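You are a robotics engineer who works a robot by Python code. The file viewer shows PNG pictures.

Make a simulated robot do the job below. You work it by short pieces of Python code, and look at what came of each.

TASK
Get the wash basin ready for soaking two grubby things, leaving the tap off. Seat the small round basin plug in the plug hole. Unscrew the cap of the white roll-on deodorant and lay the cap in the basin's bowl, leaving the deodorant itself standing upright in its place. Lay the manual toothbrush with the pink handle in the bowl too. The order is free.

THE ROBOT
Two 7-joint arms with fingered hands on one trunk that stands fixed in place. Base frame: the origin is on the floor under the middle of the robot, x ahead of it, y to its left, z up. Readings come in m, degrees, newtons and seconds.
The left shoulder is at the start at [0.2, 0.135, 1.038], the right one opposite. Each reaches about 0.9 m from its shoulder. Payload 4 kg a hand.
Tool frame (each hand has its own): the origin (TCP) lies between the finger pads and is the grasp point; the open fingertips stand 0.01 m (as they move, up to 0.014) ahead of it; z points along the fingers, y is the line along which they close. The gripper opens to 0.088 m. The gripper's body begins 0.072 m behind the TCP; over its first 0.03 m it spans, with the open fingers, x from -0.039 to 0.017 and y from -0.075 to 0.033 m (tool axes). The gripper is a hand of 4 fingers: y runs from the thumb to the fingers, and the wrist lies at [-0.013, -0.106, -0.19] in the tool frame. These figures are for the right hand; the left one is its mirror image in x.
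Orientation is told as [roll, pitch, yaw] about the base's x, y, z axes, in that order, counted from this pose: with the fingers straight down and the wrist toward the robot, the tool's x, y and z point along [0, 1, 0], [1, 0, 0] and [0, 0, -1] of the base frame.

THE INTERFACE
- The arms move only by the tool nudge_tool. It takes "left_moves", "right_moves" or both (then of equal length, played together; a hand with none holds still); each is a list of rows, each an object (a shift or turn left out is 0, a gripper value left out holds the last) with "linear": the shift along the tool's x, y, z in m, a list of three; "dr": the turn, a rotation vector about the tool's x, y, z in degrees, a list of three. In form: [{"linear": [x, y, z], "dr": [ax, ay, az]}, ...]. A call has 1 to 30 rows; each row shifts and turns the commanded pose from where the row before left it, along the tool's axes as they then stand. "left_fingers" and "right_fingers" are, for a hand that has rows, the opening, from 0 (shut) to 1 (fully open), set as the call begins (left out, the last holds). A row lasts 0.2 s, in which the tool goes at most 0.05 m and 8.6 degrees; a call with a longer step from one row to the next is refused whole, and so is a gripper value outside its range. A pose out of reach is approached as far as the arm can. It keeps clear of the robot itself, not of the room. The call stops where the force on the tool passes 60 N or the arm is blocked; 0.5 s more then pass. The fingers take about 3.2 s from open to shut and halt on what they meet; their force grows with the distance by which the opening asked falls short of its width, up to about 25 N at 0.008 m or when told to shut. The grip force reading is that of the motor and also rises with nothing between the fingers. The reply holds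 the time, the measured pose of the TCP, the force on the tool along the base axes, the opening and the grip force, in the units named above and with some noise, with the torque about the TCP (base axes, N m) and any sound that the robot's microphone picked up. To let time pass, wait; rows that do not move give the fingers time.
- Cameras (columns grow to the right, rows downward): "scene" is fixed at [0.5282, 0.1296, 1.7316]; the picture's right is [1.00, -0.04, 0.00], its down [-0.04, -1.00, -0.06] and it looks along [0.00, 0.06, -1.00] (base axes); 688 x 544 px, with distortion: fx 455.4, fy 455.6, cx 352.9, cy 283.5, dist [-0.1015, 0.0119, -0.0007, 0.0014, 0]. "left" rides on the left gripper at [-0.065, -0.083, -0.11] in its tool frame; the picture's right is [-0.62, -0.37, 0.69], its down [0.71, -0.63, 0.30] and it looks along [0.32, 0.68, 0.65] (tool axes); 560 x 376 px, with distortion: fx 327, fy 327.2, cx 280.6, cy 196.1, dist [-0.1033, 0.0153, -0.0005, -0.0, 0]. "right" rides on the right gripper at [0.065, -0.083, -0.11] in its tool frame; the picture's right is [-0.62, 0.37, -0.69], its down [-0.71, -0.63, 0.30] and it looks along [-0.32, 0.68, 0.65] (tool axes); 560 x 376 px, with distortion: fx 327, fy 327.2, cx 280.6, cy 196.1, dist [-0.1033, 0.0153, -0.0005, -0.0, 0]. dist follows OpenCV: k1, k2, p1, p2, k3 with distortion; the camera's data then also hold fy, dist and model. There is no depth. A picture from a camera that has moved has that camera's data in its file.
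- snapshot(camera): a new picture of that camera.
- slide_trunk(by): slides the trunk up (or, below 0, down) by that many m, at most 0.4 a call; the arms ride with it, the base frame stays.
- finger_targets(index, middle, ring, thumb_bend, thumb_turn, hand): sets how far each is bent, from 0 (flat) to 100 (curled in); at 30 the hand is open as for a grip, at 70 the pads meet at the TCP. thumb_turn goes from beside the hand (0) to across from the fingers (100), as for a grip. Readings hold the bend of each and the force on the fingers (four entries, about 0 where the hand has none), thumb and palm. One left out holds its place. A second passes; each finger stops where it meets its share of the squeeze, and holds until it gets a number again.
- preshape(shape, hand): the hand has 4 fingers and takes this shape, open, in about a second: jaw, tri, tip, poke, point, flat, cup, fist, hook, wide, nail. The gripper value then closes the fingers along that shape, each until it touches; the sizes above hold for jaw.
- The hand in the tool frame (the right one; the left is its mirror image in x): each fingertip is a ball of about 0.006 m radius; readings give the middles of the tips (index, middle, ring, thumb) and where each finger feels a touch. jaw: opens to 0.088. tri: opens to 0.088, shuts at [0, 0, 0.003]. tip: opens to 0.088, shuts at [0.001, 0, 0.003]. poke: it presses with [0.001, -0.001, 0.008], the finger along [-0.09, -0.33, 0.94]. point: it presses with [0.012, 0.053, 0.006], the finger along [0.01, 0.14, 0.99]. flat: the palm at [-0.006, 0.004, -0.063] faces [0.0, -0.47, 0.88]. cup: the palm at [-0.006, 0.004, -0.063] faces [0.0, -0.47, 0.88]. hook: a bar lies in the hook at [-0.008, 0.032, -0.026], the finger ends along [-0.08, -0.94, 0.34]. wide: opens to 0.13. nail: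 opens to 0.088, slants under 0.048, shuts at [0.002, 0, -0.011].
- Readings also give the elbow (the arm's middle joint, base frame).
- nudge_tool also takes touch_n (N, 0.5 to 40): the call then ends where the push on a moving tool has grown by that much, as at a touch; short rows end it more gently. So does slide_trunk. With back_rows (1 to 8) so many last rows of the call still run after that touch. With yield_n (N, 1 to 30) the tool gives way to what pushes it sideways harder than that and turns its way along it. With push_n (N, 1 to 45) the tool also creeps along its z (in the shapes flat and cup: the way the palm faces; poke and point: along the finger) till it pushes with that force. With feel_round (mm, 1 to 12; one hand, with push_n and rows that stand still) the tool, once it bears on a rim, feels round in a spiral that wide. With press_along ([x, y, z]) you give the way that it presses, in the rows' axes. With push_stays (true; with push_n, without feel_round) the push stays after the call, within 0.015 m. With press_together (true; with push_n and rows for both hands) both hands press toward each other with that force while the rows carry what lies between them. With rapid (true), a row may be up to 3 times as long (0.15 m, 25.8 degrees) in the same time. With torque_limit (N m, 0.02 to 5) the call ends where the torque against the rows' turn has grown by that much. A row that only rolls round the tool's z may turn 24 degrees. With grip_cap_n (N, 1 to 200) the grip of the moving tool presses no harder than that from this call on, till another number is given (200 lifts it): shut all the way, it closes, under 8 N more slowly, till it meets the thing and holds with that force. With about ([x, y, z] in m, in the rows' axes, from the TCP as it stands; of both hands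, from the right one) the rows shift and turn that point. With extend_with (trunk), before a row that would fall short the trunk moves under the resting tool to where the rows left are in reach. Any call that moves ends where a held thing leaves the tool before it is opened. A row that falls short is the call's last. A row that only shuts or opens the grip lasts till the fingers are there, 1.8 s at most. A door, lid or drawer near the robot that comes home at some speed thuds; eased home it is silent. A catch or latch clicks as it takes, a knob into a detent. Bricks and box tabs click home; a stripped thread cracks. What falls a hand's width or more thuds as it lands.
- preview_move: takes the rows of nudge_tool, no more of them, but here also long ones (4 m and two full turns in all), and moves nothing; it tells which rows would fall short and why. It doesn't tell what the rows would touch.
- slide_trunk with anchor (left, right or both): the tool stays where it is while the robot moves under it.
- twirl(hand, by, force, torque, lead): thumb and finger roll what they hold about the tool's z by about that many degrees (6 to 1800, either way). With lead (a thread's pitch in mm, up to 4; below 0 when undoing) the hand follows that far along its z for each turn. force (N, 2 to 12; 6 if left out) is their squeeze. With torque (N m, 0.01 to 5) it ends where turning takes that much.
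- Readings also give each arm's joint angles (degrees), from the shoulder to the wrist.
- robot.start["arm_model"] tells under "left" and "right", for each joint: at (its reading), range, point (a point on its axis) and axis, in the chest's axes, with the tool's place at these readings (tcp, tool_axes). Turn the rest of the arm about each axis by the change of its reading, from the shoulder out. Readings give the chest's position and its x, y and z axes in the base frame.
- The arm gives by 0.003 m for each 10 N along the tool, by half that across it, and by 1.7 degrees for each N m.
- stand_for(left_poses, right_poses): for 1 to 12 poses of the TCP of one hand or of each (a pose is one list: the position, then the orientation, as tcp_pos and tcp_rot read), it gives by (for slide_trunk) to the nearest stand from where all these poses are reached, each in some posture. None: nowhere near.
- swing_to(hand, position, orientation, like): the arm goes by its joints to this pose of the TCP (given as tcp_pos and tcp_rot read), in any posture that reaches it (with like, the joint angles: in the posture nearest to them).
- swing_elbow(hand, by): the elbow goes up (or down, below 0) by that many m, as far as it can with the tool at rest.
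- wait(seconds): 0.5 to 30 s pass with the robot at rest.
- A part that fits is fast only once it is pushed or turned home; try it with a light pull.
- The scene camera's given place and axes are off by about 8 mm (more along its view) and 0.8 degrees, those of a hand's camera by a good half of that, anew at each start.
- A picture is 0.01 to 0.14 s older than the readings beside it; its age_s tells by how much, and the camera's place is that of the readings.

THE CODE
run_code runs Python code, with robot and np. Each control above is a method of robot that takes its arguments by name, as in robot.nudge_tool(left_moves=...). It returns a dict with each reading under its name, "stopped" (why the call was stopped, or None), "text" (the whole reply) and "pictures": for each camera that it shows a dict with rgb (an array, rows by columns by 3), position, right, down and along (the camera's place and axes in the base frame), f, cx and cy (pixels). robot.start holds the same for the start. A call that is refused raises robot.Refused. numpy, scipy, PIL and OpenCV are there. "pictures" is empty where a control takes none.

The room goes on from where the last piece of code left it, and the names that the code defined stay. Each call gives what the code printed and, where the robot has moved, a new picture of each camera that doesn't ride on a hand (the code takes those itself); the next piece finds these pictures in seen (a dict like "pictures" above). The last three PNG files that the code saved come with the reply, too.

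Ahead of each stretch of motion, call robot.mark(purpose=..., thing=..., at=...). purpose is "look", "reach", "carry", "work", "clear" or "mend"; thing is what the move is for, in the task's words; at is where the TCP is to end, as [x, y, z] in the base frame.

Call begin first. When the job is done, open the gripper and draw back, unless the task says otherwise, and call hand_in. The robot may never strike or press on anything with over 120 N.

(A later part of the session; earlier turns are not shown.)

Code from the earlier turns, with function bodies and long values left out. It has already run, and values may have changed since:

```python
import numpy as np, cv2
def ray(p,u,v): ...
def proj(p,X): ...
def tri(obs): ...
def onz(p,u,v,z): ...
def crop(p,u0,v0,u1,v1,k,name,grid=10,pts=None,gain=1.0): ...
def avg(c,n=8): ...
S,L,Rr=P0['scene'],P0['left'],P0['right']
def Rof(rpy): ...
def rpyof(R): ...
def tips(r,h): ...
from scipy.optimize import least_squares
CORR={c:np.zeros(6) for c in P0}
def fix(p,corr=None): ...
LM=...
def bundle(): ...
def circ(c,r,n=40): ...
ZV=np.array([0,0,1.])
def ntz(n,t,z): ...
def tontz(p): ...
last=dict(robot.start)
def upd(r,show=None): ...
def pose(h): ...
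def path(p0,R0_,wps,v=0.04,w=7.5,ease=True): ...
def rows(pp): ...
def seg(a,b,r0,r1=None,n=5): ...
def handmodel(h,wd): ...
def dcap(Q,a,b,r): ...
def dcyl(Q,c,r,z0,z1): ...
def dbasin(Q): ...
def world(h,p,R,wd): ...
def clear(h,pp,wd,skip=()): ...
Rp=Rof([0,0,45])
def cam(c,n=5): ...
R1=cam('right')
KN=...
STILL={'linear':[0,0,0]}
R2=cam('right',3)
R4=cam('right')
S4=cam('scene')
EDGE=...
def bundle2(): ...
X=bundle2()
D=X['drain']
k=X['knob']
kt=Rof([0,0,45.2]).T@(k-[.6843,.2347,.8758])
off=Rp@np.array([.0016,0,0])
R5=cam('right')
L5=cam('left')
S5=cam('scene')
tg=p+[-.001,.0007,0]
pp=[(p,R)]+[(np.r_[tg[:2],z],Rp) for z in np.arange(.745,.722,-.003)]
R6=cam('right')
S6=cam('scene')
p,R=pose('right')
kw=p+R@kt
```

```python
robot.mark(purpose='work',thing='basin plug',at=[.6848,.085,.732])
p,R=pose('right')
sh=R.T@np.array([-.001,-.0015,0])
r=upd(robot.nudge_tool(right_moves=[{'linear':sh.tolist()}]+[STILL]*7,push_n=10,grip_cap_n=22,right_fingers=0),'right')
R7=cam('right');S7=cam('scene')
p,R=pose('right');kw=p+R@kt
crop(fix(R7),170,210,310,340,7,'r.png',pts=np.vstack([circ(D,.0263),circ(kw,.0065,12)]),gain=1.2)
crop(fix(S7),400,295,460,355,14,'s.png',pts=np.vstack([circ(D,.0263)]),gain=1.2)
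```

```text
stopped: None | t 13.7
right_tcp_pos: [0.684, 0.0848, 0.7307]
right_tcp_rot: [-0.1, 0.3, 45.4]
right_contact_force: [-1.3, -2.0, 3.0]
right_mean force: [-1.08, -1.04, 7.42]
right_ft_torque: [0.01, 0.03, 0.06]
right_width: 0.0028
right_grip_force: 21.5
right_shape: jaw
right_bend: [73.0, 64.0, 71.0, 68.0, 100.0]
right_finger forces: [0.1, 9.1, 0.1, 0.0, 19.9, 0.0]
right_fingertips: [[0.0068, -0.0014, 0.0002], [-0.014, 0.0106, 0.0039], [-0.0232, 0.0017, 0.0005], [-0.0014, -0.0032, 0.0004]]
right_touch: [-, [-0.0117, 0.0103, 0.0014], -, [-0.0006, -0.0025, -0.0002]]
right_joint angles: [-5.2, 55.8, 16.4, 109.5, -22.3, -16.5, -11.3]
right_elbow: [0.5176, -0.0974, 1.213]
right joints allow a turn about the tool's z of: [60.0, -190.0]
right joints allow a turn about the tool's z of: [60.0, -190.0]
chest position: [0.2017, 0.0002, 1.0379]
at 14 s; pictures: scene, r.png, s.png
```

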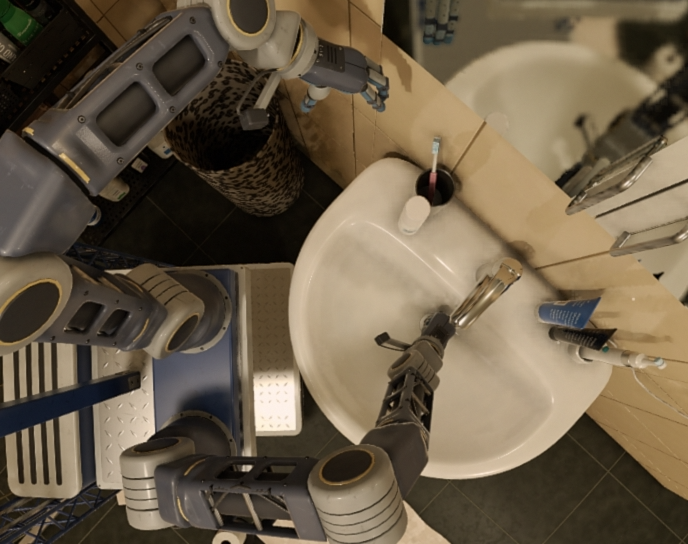

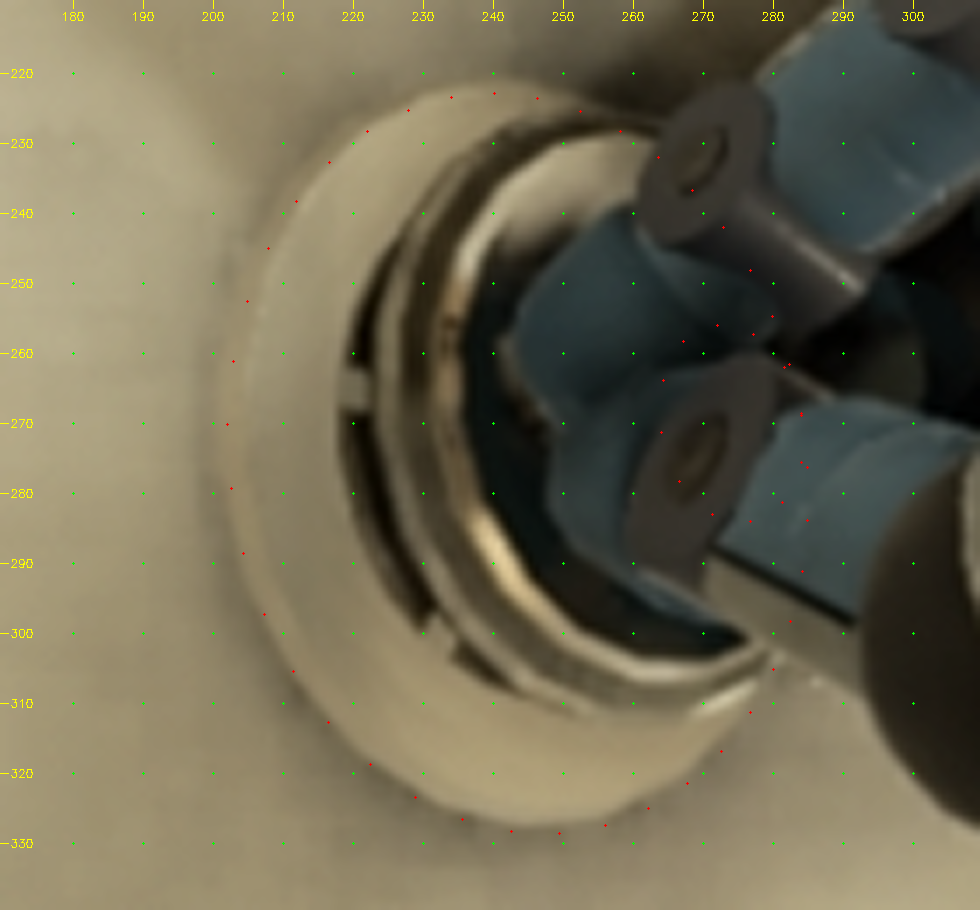

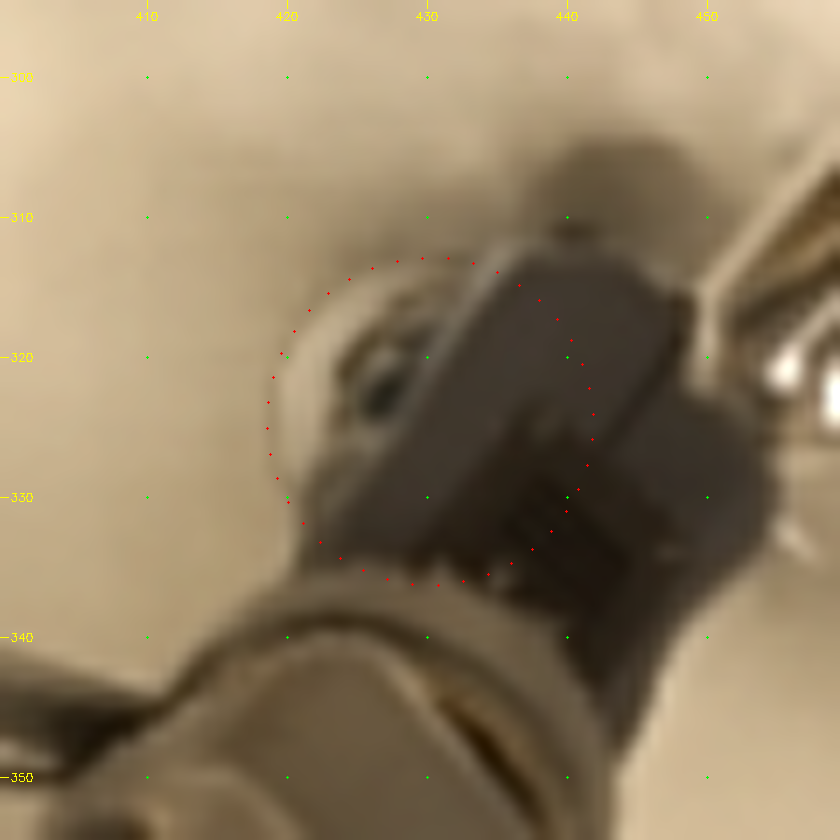

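```python
robot.mark(purpose='clear',thing='basin plug',at=[.684,.085,.734])
r=upd(robot.nudge_tool(right_moves=[STILL],right_fingers=.33),'right')
R8=cam('right');S8=cam('scene');L8=cam('left')
crop(fix(R8),170,200,330,340,6,'r.png',pts=np.vstack([circ(D,.0263)]),gain=1.3)
crop(fix(S8),400,295,460,355,14,'s.png',pts=np.vstack([circ(D,.0263)]),gain=1.2)
crop(fix(L8),510,50,560,110,14,'l.png',pts=np.vstack([circ(D,.0263)]),gain=1.2)
```

```text
stopped: None | t 15.2
right_tcp_pos: [0.6838, 0.0868, 0.7304]
right_tcp_rot: [-0.1, 0.3, 45.4]
right_contact_force: [-0.4, -0.4, -0.5]
right_mean force: [-1.13, -1.05, 1.35]
right_ft_torque: [-0.01, 0.04, -0.04]
right_width: 0.0309
right_grip_force: 0.1
right_shape: jaw
right_bend: [53.0, 56.0, 57.0, 57.0, 100.0]
right_finger forces: [0.1, 0.3, 0.0, 0.0, 0.0, 0.0]
right_fingertips: [[0.0056, 0.0249, 0.0041], [-0.009, 0.0223, 0.0024], [-0.0227, 0.0212, 0.0004], [0.0003, -0.0208, 0.0031]]
right_joint angles: [-5.2, 56.0, 16.4, 109.3, -22.4, -16.6, -11.3]
right_elbow: [0.5136, -0.0934, 1.2133]
right joints allow a turn about the tool's z of: [60.0, -190.0]
right joints allow a turn about the tool's z of: [60.0, -190.0]
chest position: [0.2018, 0.0003, 1.038]
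at 16 s; pictures: scene, r.png, s.png, l.png
```

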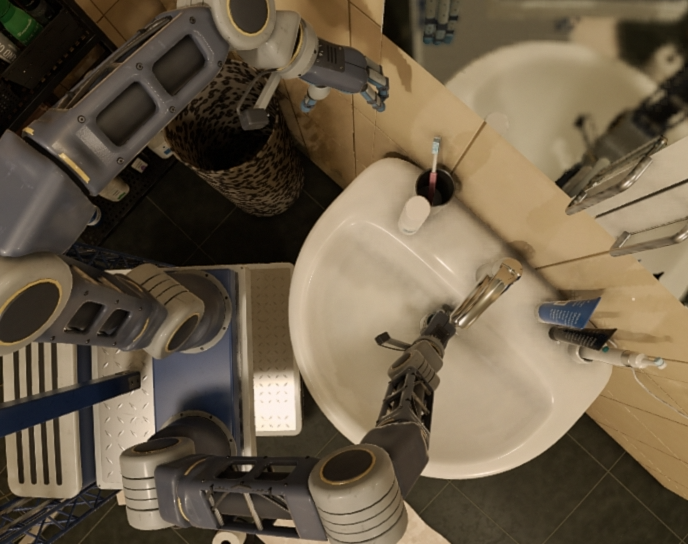

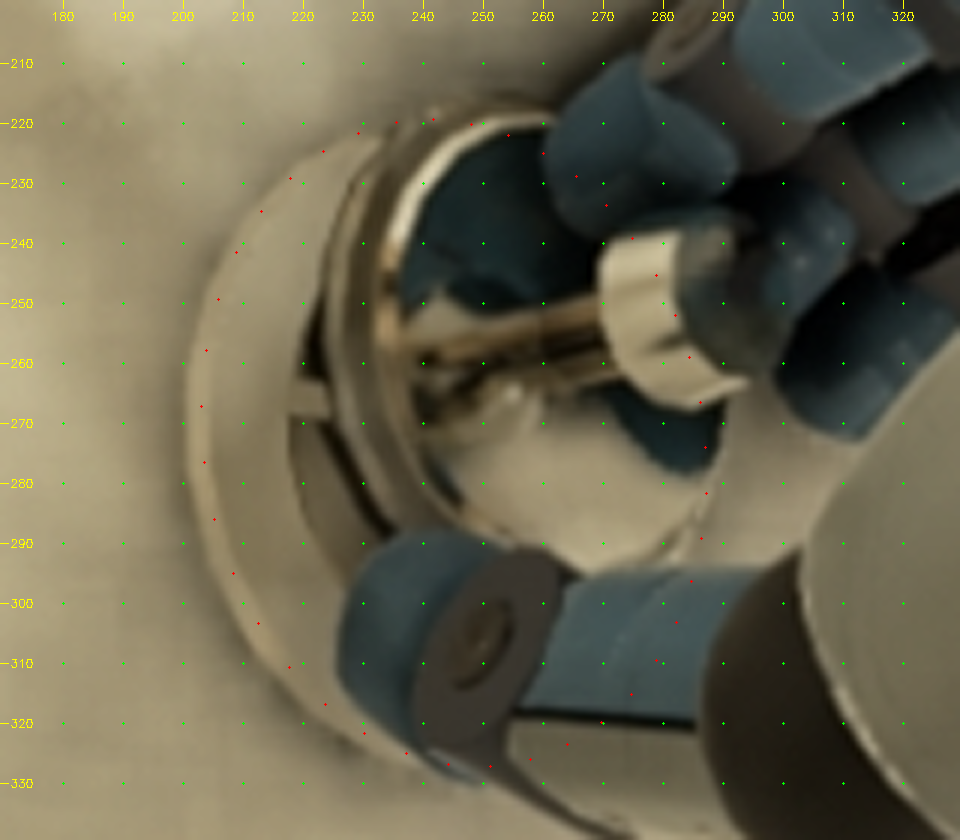

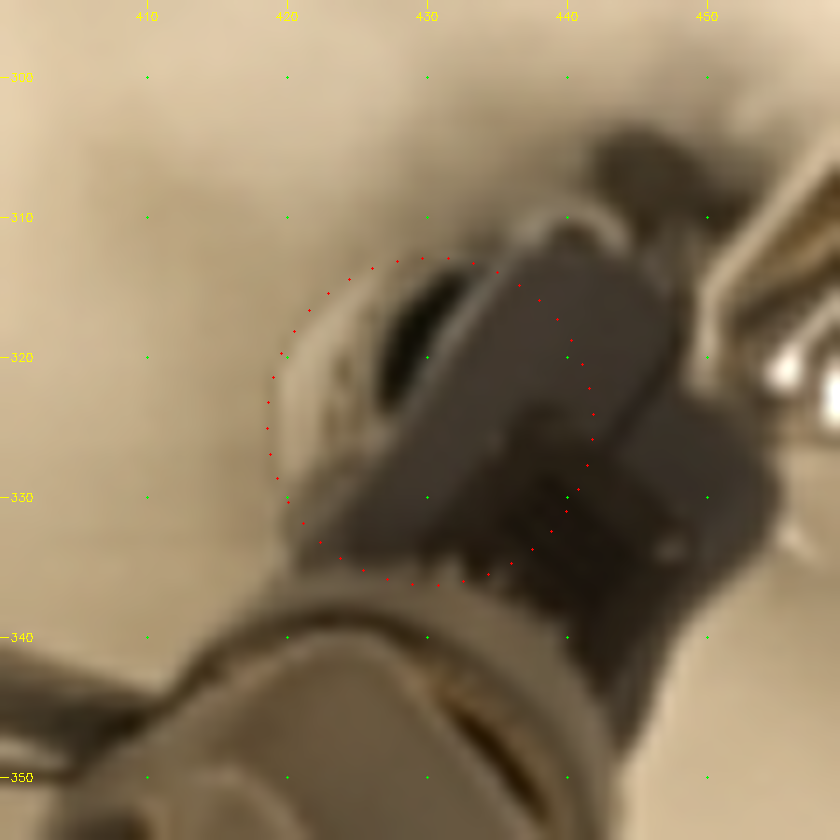

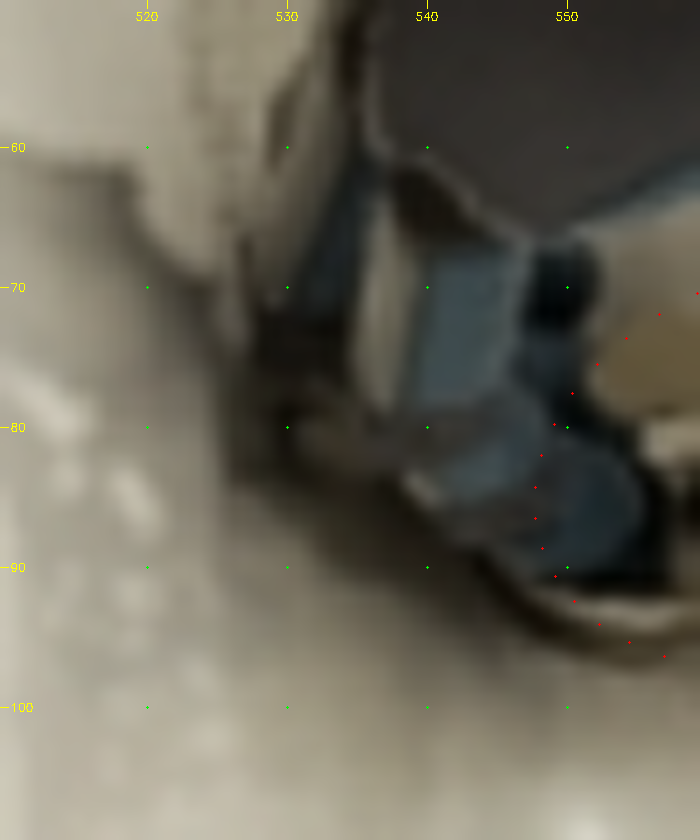

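```python
def circ3(c,a,r,n=120):
    a=np.array(a)/np.linalg.norm(a);e1=np.cross(a,[1,0,0]);e1/=np.linalg.norm(e1);e2=np.cross(a,e1)
    t=np.linspace(0,2*np.pi,n,endpoint=False);return np.array(c)+r*(np.outer(np.cos(t),e1)+np.outer(np.sin(t),e2))
def plugpts(K,a=ZV,n=36):
    a=np.array(a)/np.linalg.norm(a)
    return np.vstack([circ3(K,a,.0065,n//2),circ3(K-.008*a,a,.0065,n//2),circ3(K-.02*a,a,.0178,n),circ3(K-.026*a,a,.02,n)])
K8,e=tri([(fix(R8),292.5,249),(fix(L8),557,74.5)]);print(K8,e)
C8,e=tri([(fix(R8),262.7,258),(fix(S8),434.6,321.3)]);print(C8,e,C8-D)
crop(fix(R2),190,210,320,330,7,'s.png',pts=plugpts(k),gain=1.3)
crop(fix(R8),190,200,320,330,7,'r.png',pts=plugpts(C8+[0,0,.02]),gain=1.3)
crop(fix(Rr),40,118,92,165,18,'l.png',pts=np.vstack([circ(D,.0263),circ(D-[0,0,.003],.018)]),gain=1.2)
```

```text
[0.6954 0.0905 0.7349] [0.0005, 0.0005]
[0.6957 0.0909 0.7123] [0.0006, 0.0006] [ 0.01039393  0.006405   -0.00047758]
at 16 s; pictures: s.png, r.png, l.png
```

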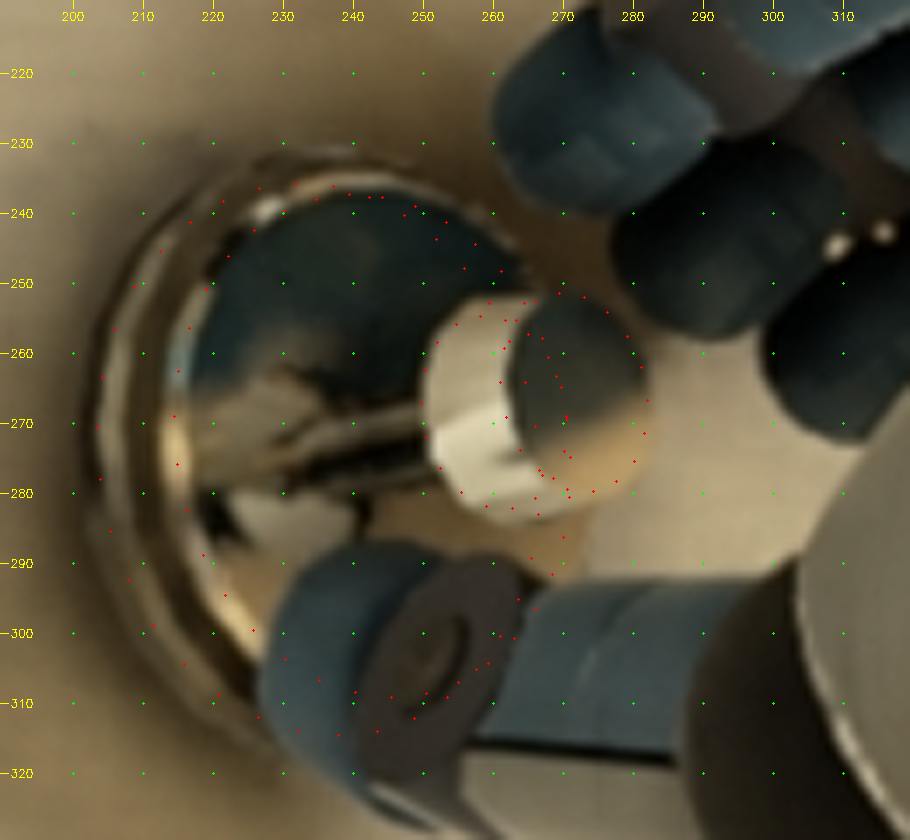

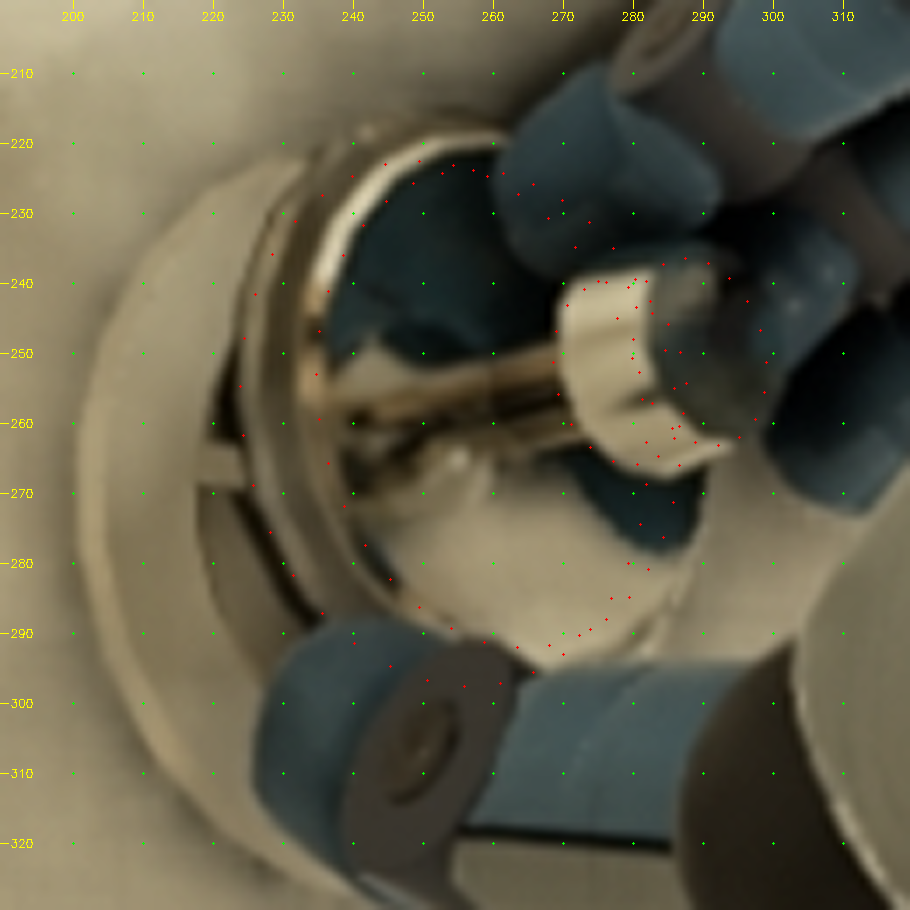

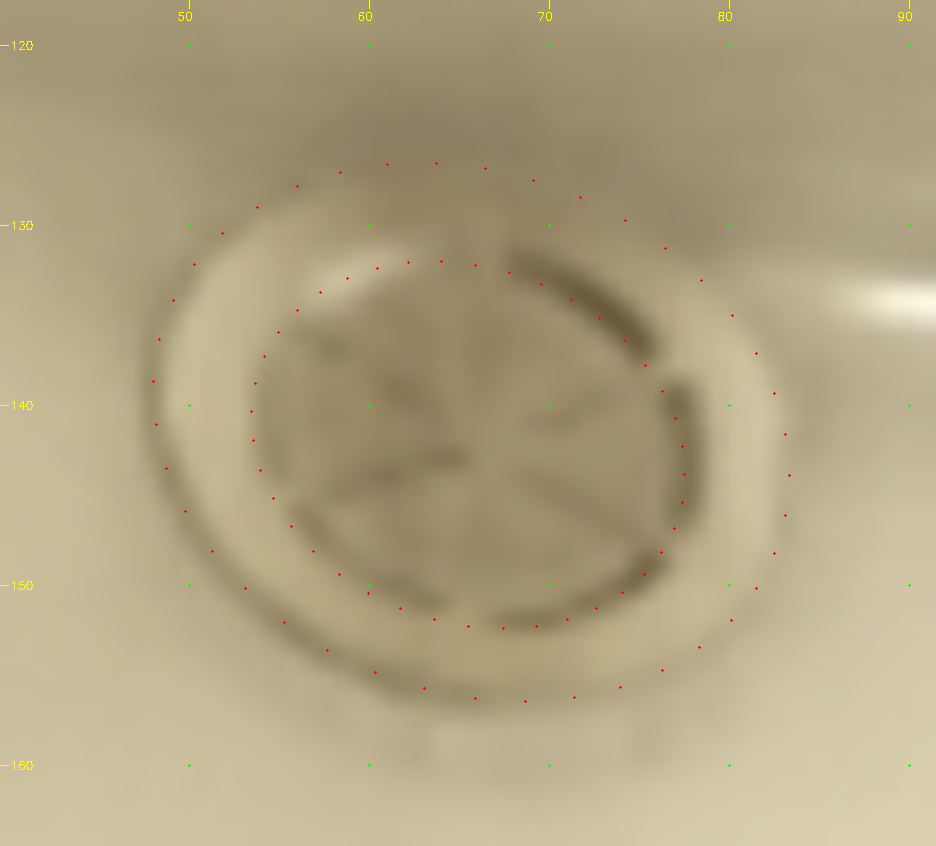

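```python
robot.mark(purpose='mend',thing='basin plug',at=[.684,.0857,.736])
p,R=pose('right')
tg=np.array([.694-.0012,.0903+.0012,.7358])
pp=[(p+(tg-p)*u,R) for u in (0,.35,.7,1)]
r=upd(robot.nudge_tool(right_moves=rows(pp),right_fingers=.27,touch_n=4,grip_cap_n=12),'right')
R9=cam('right');L9=cam('left')
crop(fix(R9),190,210,320,330,7,'r.png',pts=plugpts(np.array([.694,.0903,.7365])),gain=1.3)
crop(fix(L9),510,50,560,110,14,'l.png',pts=plugpts(np.array([.694,.0903,.7365])),gain=1.2)
```

```text
stopped: stopped in row 3 (right hand): the force on the tool changed by as much as was asked; the commanded pose now lies on the row's line, as far along as the tool got | t 16.7
right_tcp_pos: [0.6886, 0.0879, 0.7326]
right_tcp_rot: [-0.1, 0.2, 45.4]
right_contact_force: [-2.7, -1.9, 0.0]
right_ft_torque: [0.01, -0.06, 0.0]
right_width: 0.0244
right_grip_force: 0.1
right_shape: jaw
right_bend: [58.0, 59.0, 59.0, 59.0, 100.0]
right_finger forces: [0.1, 3.0, 0.0, 0.1, 0.0, 0.1]
right_fingertips: [[0.0049, 0.0196, 0.0031], [-0.0098, 0.0172, 0.0039], [-0.0227, 0.0176, 0.0], [0.0003, -0.0208, 0.0031]]
right_touch: [-, [-0.0098, 0.0475, -0.0257], -, -]
right_joint angles: [-5.1, 55.9, 16.7, 108.5, -22.5, -15.8, -11.2]
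right_elbow: [0.5136, -0.0934, 1.2133]
right joints allow a turn about the tool's z of: [70.0, -180.0]
right joints allow a turn about the tool's z of: [70.0, -180.0]
chest position: [0.2017, 0.0002, 1.038]
stopped in row 3 (right hand): the force on the tool changed by as much as was asked; the commanded pose now lies on the row's line, as far along as the tool got
at 17 s; pictures: scene, r.png, l.png
```

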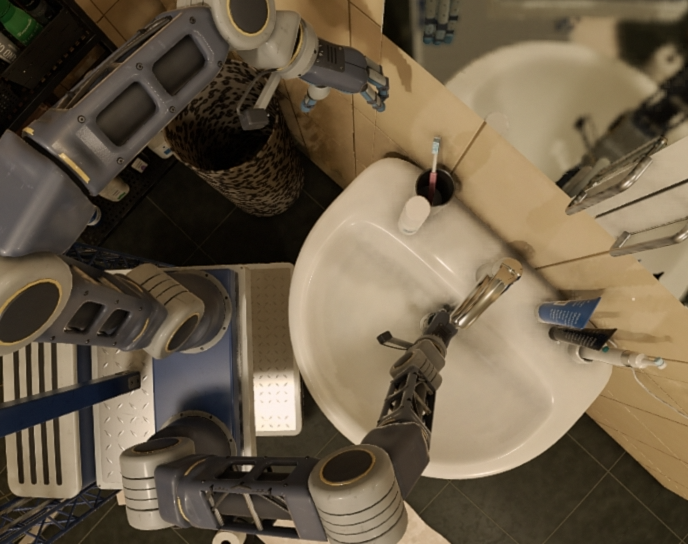

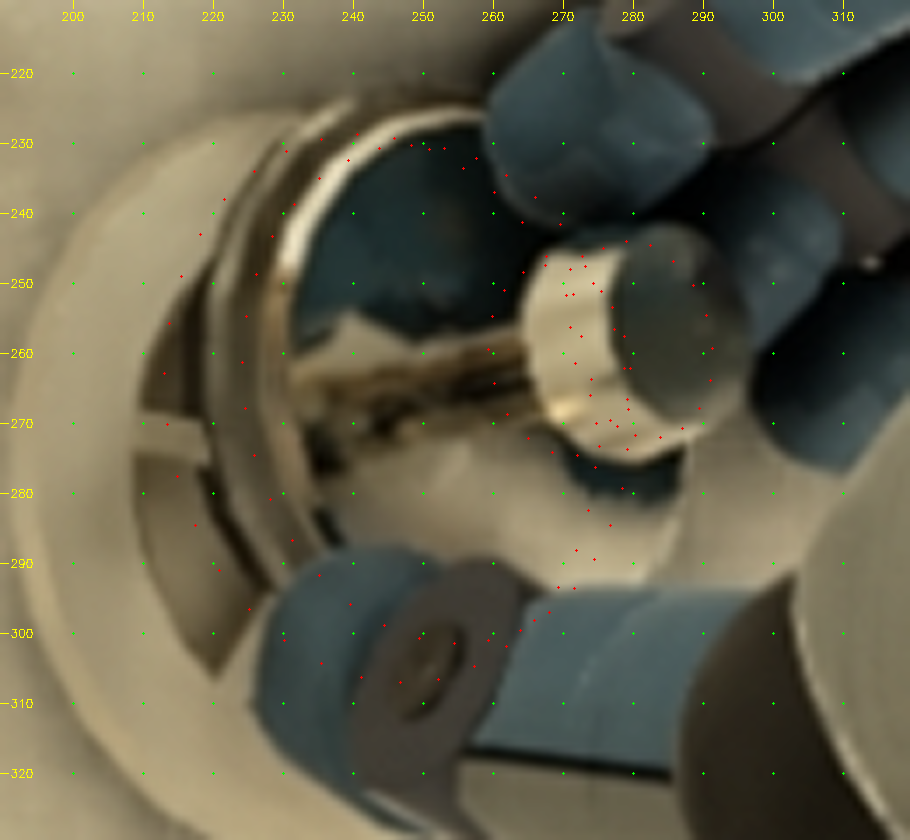

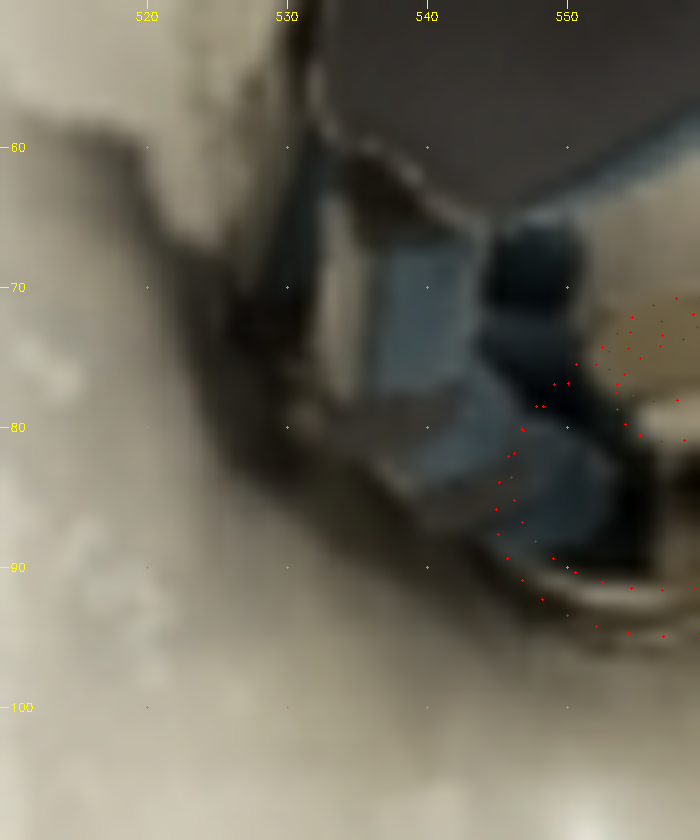

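```python
K9,e=tri([(fix(R9),286.7,255.7),(fix(R8),292.5,249),(fix(L9),557,74.3)]);print(K9,e)
p,R=pose('right')
r=upd(robot.nudge_tool(right_moves=[{'linear':[-.001,-.0015,-.0036]}]))
print(last['right_tcp_pos'],last['right_contact_force'])
r=upd(robot.nudge_tool(right_moves=[STILL],right_fingers=0,grip_cap_n=12),'right')
R10=cam('right');L10=cam('left');S10=cam('scene')
crop(fix(R10),170,210,310,340,7,'r.png',pts=np.vstack([circ(D,.0263)]),gain=1.2)
crop(fix(S10),400,295,460,355,14,'s.png',pts=np.vstack([circ(D,.0263)]),gain=1.2)
```

```text
[0.6952 0.0908 0.7367] [0.0016, 0.0016, 0.0001]
stopped: None | t 17.2
right joints allow a turn about the tool's z of: [70.0, -180.0]
chest position: [0.2018, 0.0003, 1.038]
[0.6882, 0.0864, 0.735] [-0.4, -1.1, 0.1]
stopped: None | t 18.7
right_tcp_pos: [0.6882, 0.0861, 0.7355]
right_tcp_rot: [-0.1, 0.3, 45.4]
right_contact_force: [0.8, -0.2, 0.6]
right_mean force: [-0.12, -0.18, 0.33]
right_ft_torque: [0.0, -0.02, 0.02]
right_width: 0.0055
right_grip_force: 8.5
right_shape: jaw
right_bend: [68.0, 65.0, 71.0, 66.0, 100.0]
right_finger forces: [4.0, 4.2, 0.0, 0.0, 6.5, 0.0]
right_fingertips: [[0.0053, 0.0073, 0.004], [-0.0101, 0.0113, 0.0041], [-0.023, 0.0021, 0.001], [0.0003, -0.0103, 0.0025]]
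right_touch: [[0.0019, 0.0049, 0.0039], [-0.0074, 0.0081, 0.004], -, [-0.0013, -0.0073, 0.0028]]
right_joint angles: [-4.7, 55.5, 17.0, 108.7, -22.7, -15.4, -11.1]
right_elbow: [0.515, -0.0968, 1.2144]
right joints allow a turn about the tool's z of: [70.0, -180.0]
right joints allow a turn about the tool's z of: [70.0, -180.0]
chest position: [0.2018, 0.0003, 1.038]
at 19 s; pictures: scene, r.png, s.png
```

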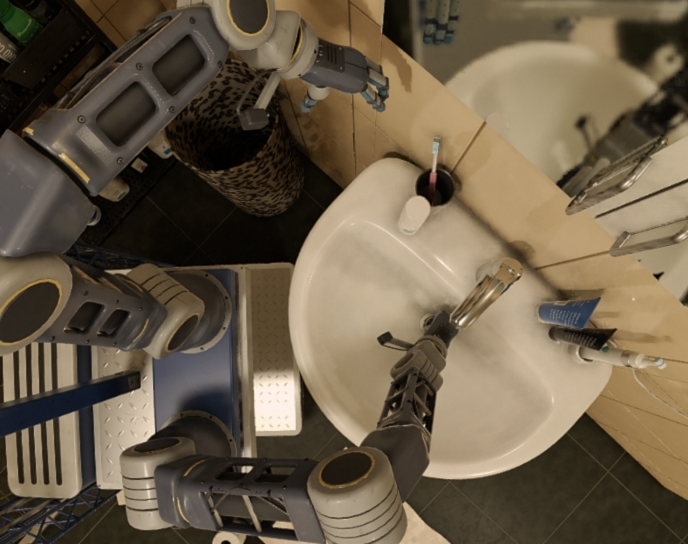

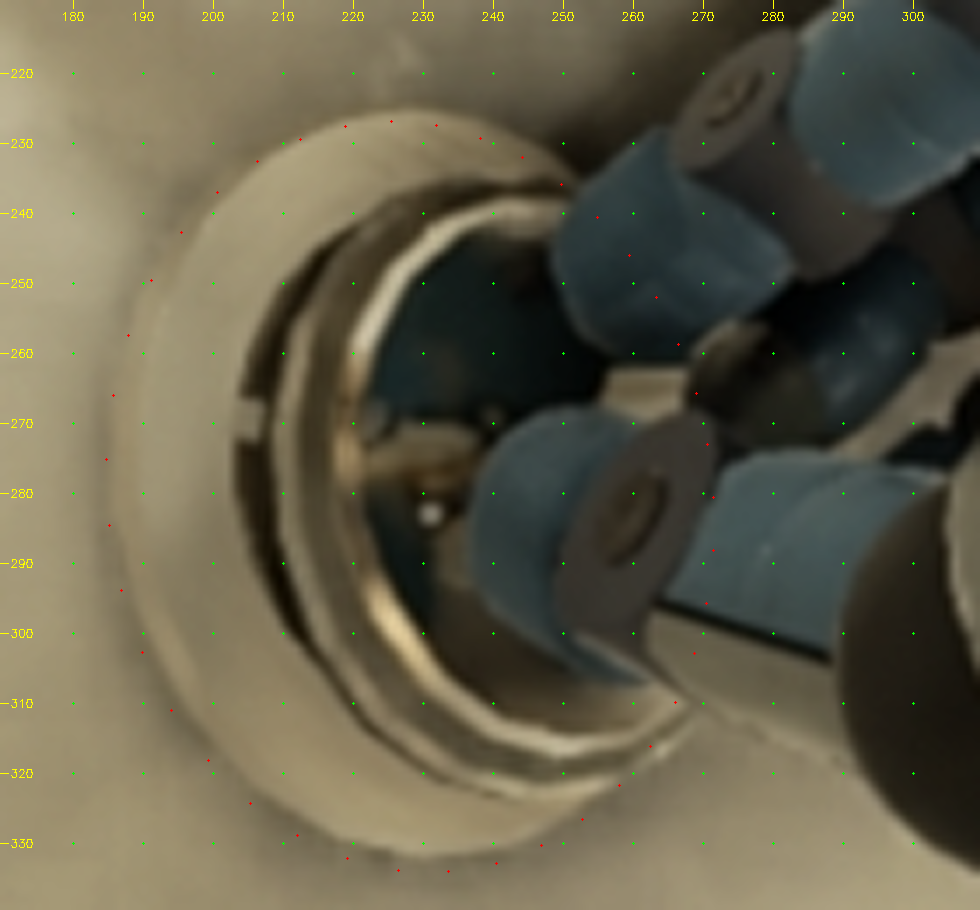

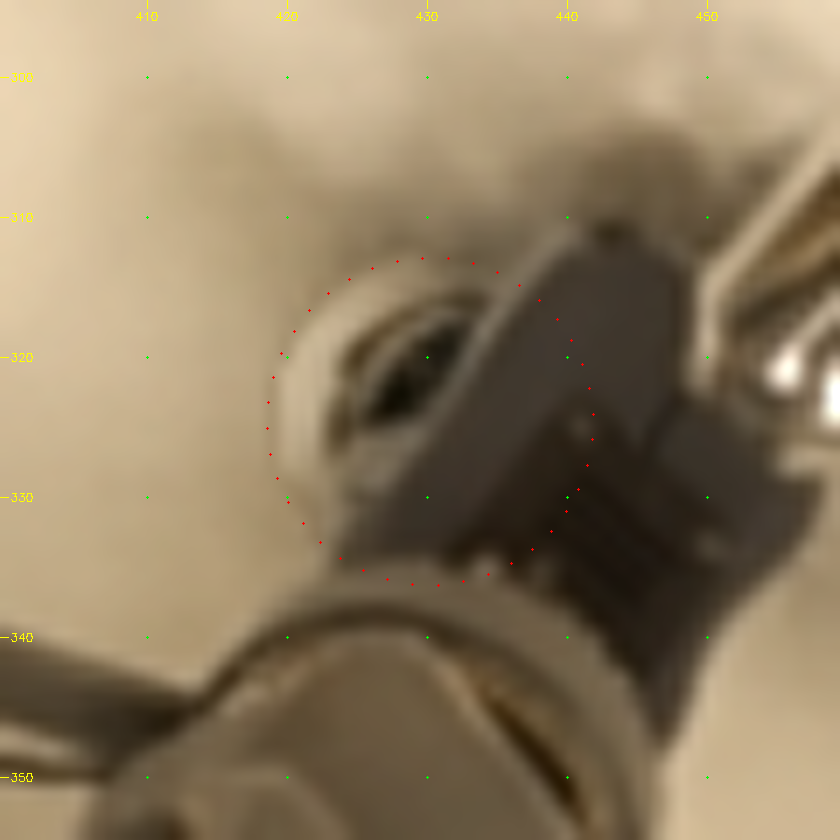

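```python
def cfit(p,pts,z):
    Q=np.array([ (lambda o,d:o+d*(z-o[2])/d[2])(*ray(p,u,v))[:2] for u,v in pts])
    s=least_squares(lambda x:np.linalg.norm(Q-x[:2],axis=1)-x[2],np.r_[Q.mean(0),.02]);return s.x.round(4),np.abs(s.fun).max().round(4)
q=fix(R10)
a,_=cfit(q,[(185.5,275),(228,225),(232,332),(200,235.5),(190,252),(190,300),(200,318),(215,328.5),(245,230)],.7128);print(a,_)
for z in (.7128,.7145):
    b,_=cfit(q,[(208.5,275),(209.5,288),(214,301),(221,311),(229,318),(246,323.5),(256,322),(262,318),(212,257),(218,246)],z);print(b,_,b-a)
print('ledge',cfit(fix(R1),[(158,285),(162,265),(170,254),(182,248.5),(161,305),(170,317),(193,326),(206,323),(207,249.5)],.853),k)
crop(q,170,210,310,340,7,'r.png',pts=np.vstack([circ([a[0],a[1],.7128],a[2]),circ([b[0],b[1],.7145],b[2]),circ([b[0],b[1],.7385],.0065,16)]),gain=1.4)
crop(fix(S10),400,295,460,355,14,'s.png',pts=np.vstack([circ(D,.0263),circ([b[0]-a[0]+D[0],b[1]-a[1]+D[1],.7165],b[2])]),gain=1.2)
```

```text
[0.6859 0.0853 0.0265] 0.0004
[0.6938 0.0838 0.0225] 0.0002 [ 0.0079 -0.0015 -0.004 ]
[0.6924 0.0837 0.0222] 0.0002 [ 0.0065 -0.0016 -0.0043]
ledge (array([0.6866, 0.2339, 0.0229]), np.float64(0.0005)) [0.68577629 0.2333701  0.87709495]
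at 19 s; pictures: r.png, s.png
```

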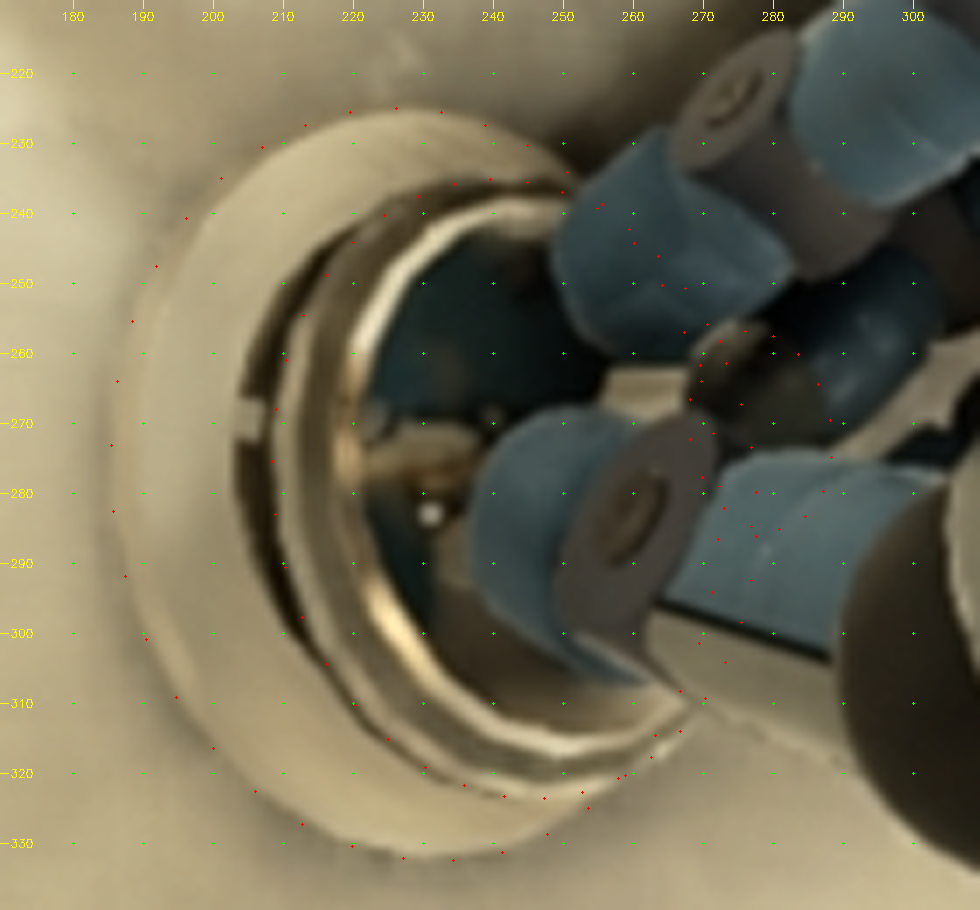

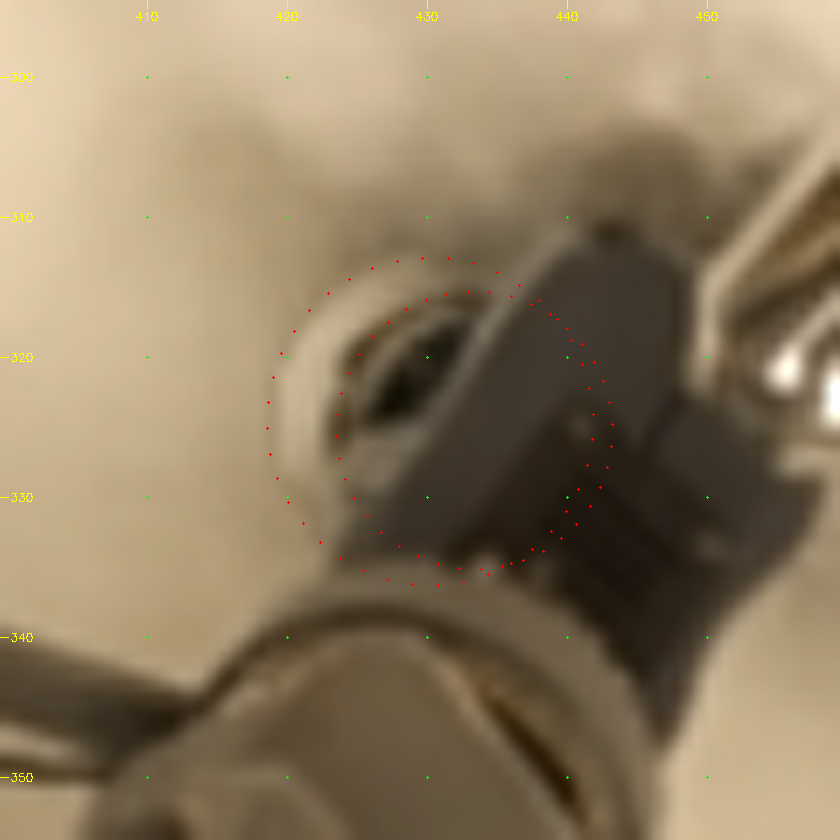

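```python
p,R=pose('right')
pp=[(p+np.array(e),R) for e in [(0,0,0),(-.003,.0007,.002),(-.006,.0015,.002),(-.006,.0015,.0005),(-.006,.0015,-.0005),(-.006,.0015,-.0015),(-.006,.0015,-.0025),(-.006,.0015,-.0035),(-.006,.0015,-.0045),(-.006,.0015,-.0055)]]
r=upd(robot.nudge_tool(right_moves=rows(pp),touch_n=3),'right')
R11=cam('right');L11=cam('left');S11=cam('scene')
crop(fix(R11),170,210,310,340,7,'r.png',pts=np.vstack([circ(D,.0263)]),gain=1.3)
crop(fix(S11),400,295,460,355,14,'s.png',pts=np.vstack([circ(D,.0263),circ(D+[0,0,.004],.0222)]),gain=1.2)
```

```text
stopped: stopped in row 7 (right hand): the force on the tool changed by as much as was asked; the commanded pose now lies on the row's line, as far along as the tool got | t 20.7
right_tcp_pos: [0.6818, 0.0876, 0.7346]
right_tcp_rot: [-0.1, 0.3, 45.3]
right_contact_force: [-0.7, -0.4, 0.5]
right_ft_torque: [0.02, -0.01, 0.01]
right_width: 0.0061
right_grip_force: 10.2
right_shape: jaw
right_bend: [70.0, 65.0, 71.0, 66.0, 100.0]
right_finger forces: [3.7, 5.3, 0.0, 0.0, 8.3, 0.0]
right_fingertips: [[0.0049, 0.0066, 0.0031], [-0.0091, 0.0114, 0.0041], [-0.023, 0.0021, 0.001], [0.0003, -0.0103, 0.0025]]
right_touch: [[0.002, 0.0044, 0.0043], [-0.0079, 0.0078, 0.0037], -, [-0.0019, -0.0066, 0.0035]]
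right_joint angles: [-5.6, 55.1, 16.4, 109.8, -21.9, -16.4, -11.2]
right_elbow: [0.5147, -0.0935, 1.213]
right joints allow a turn about the tool's z of: [60.0, -190.0]
right joints allow a turn about the tool's z of: [60.0, -190.0]
chest position: [0.2018, 0.0003, 1.038]
stopped in row 7 (right hand): the force on the tool changed by as much as was asked; the commanded pose now lies on the row's line, as far along as the tool got
at 21 s; pictures: scene, r.png, s.png
```

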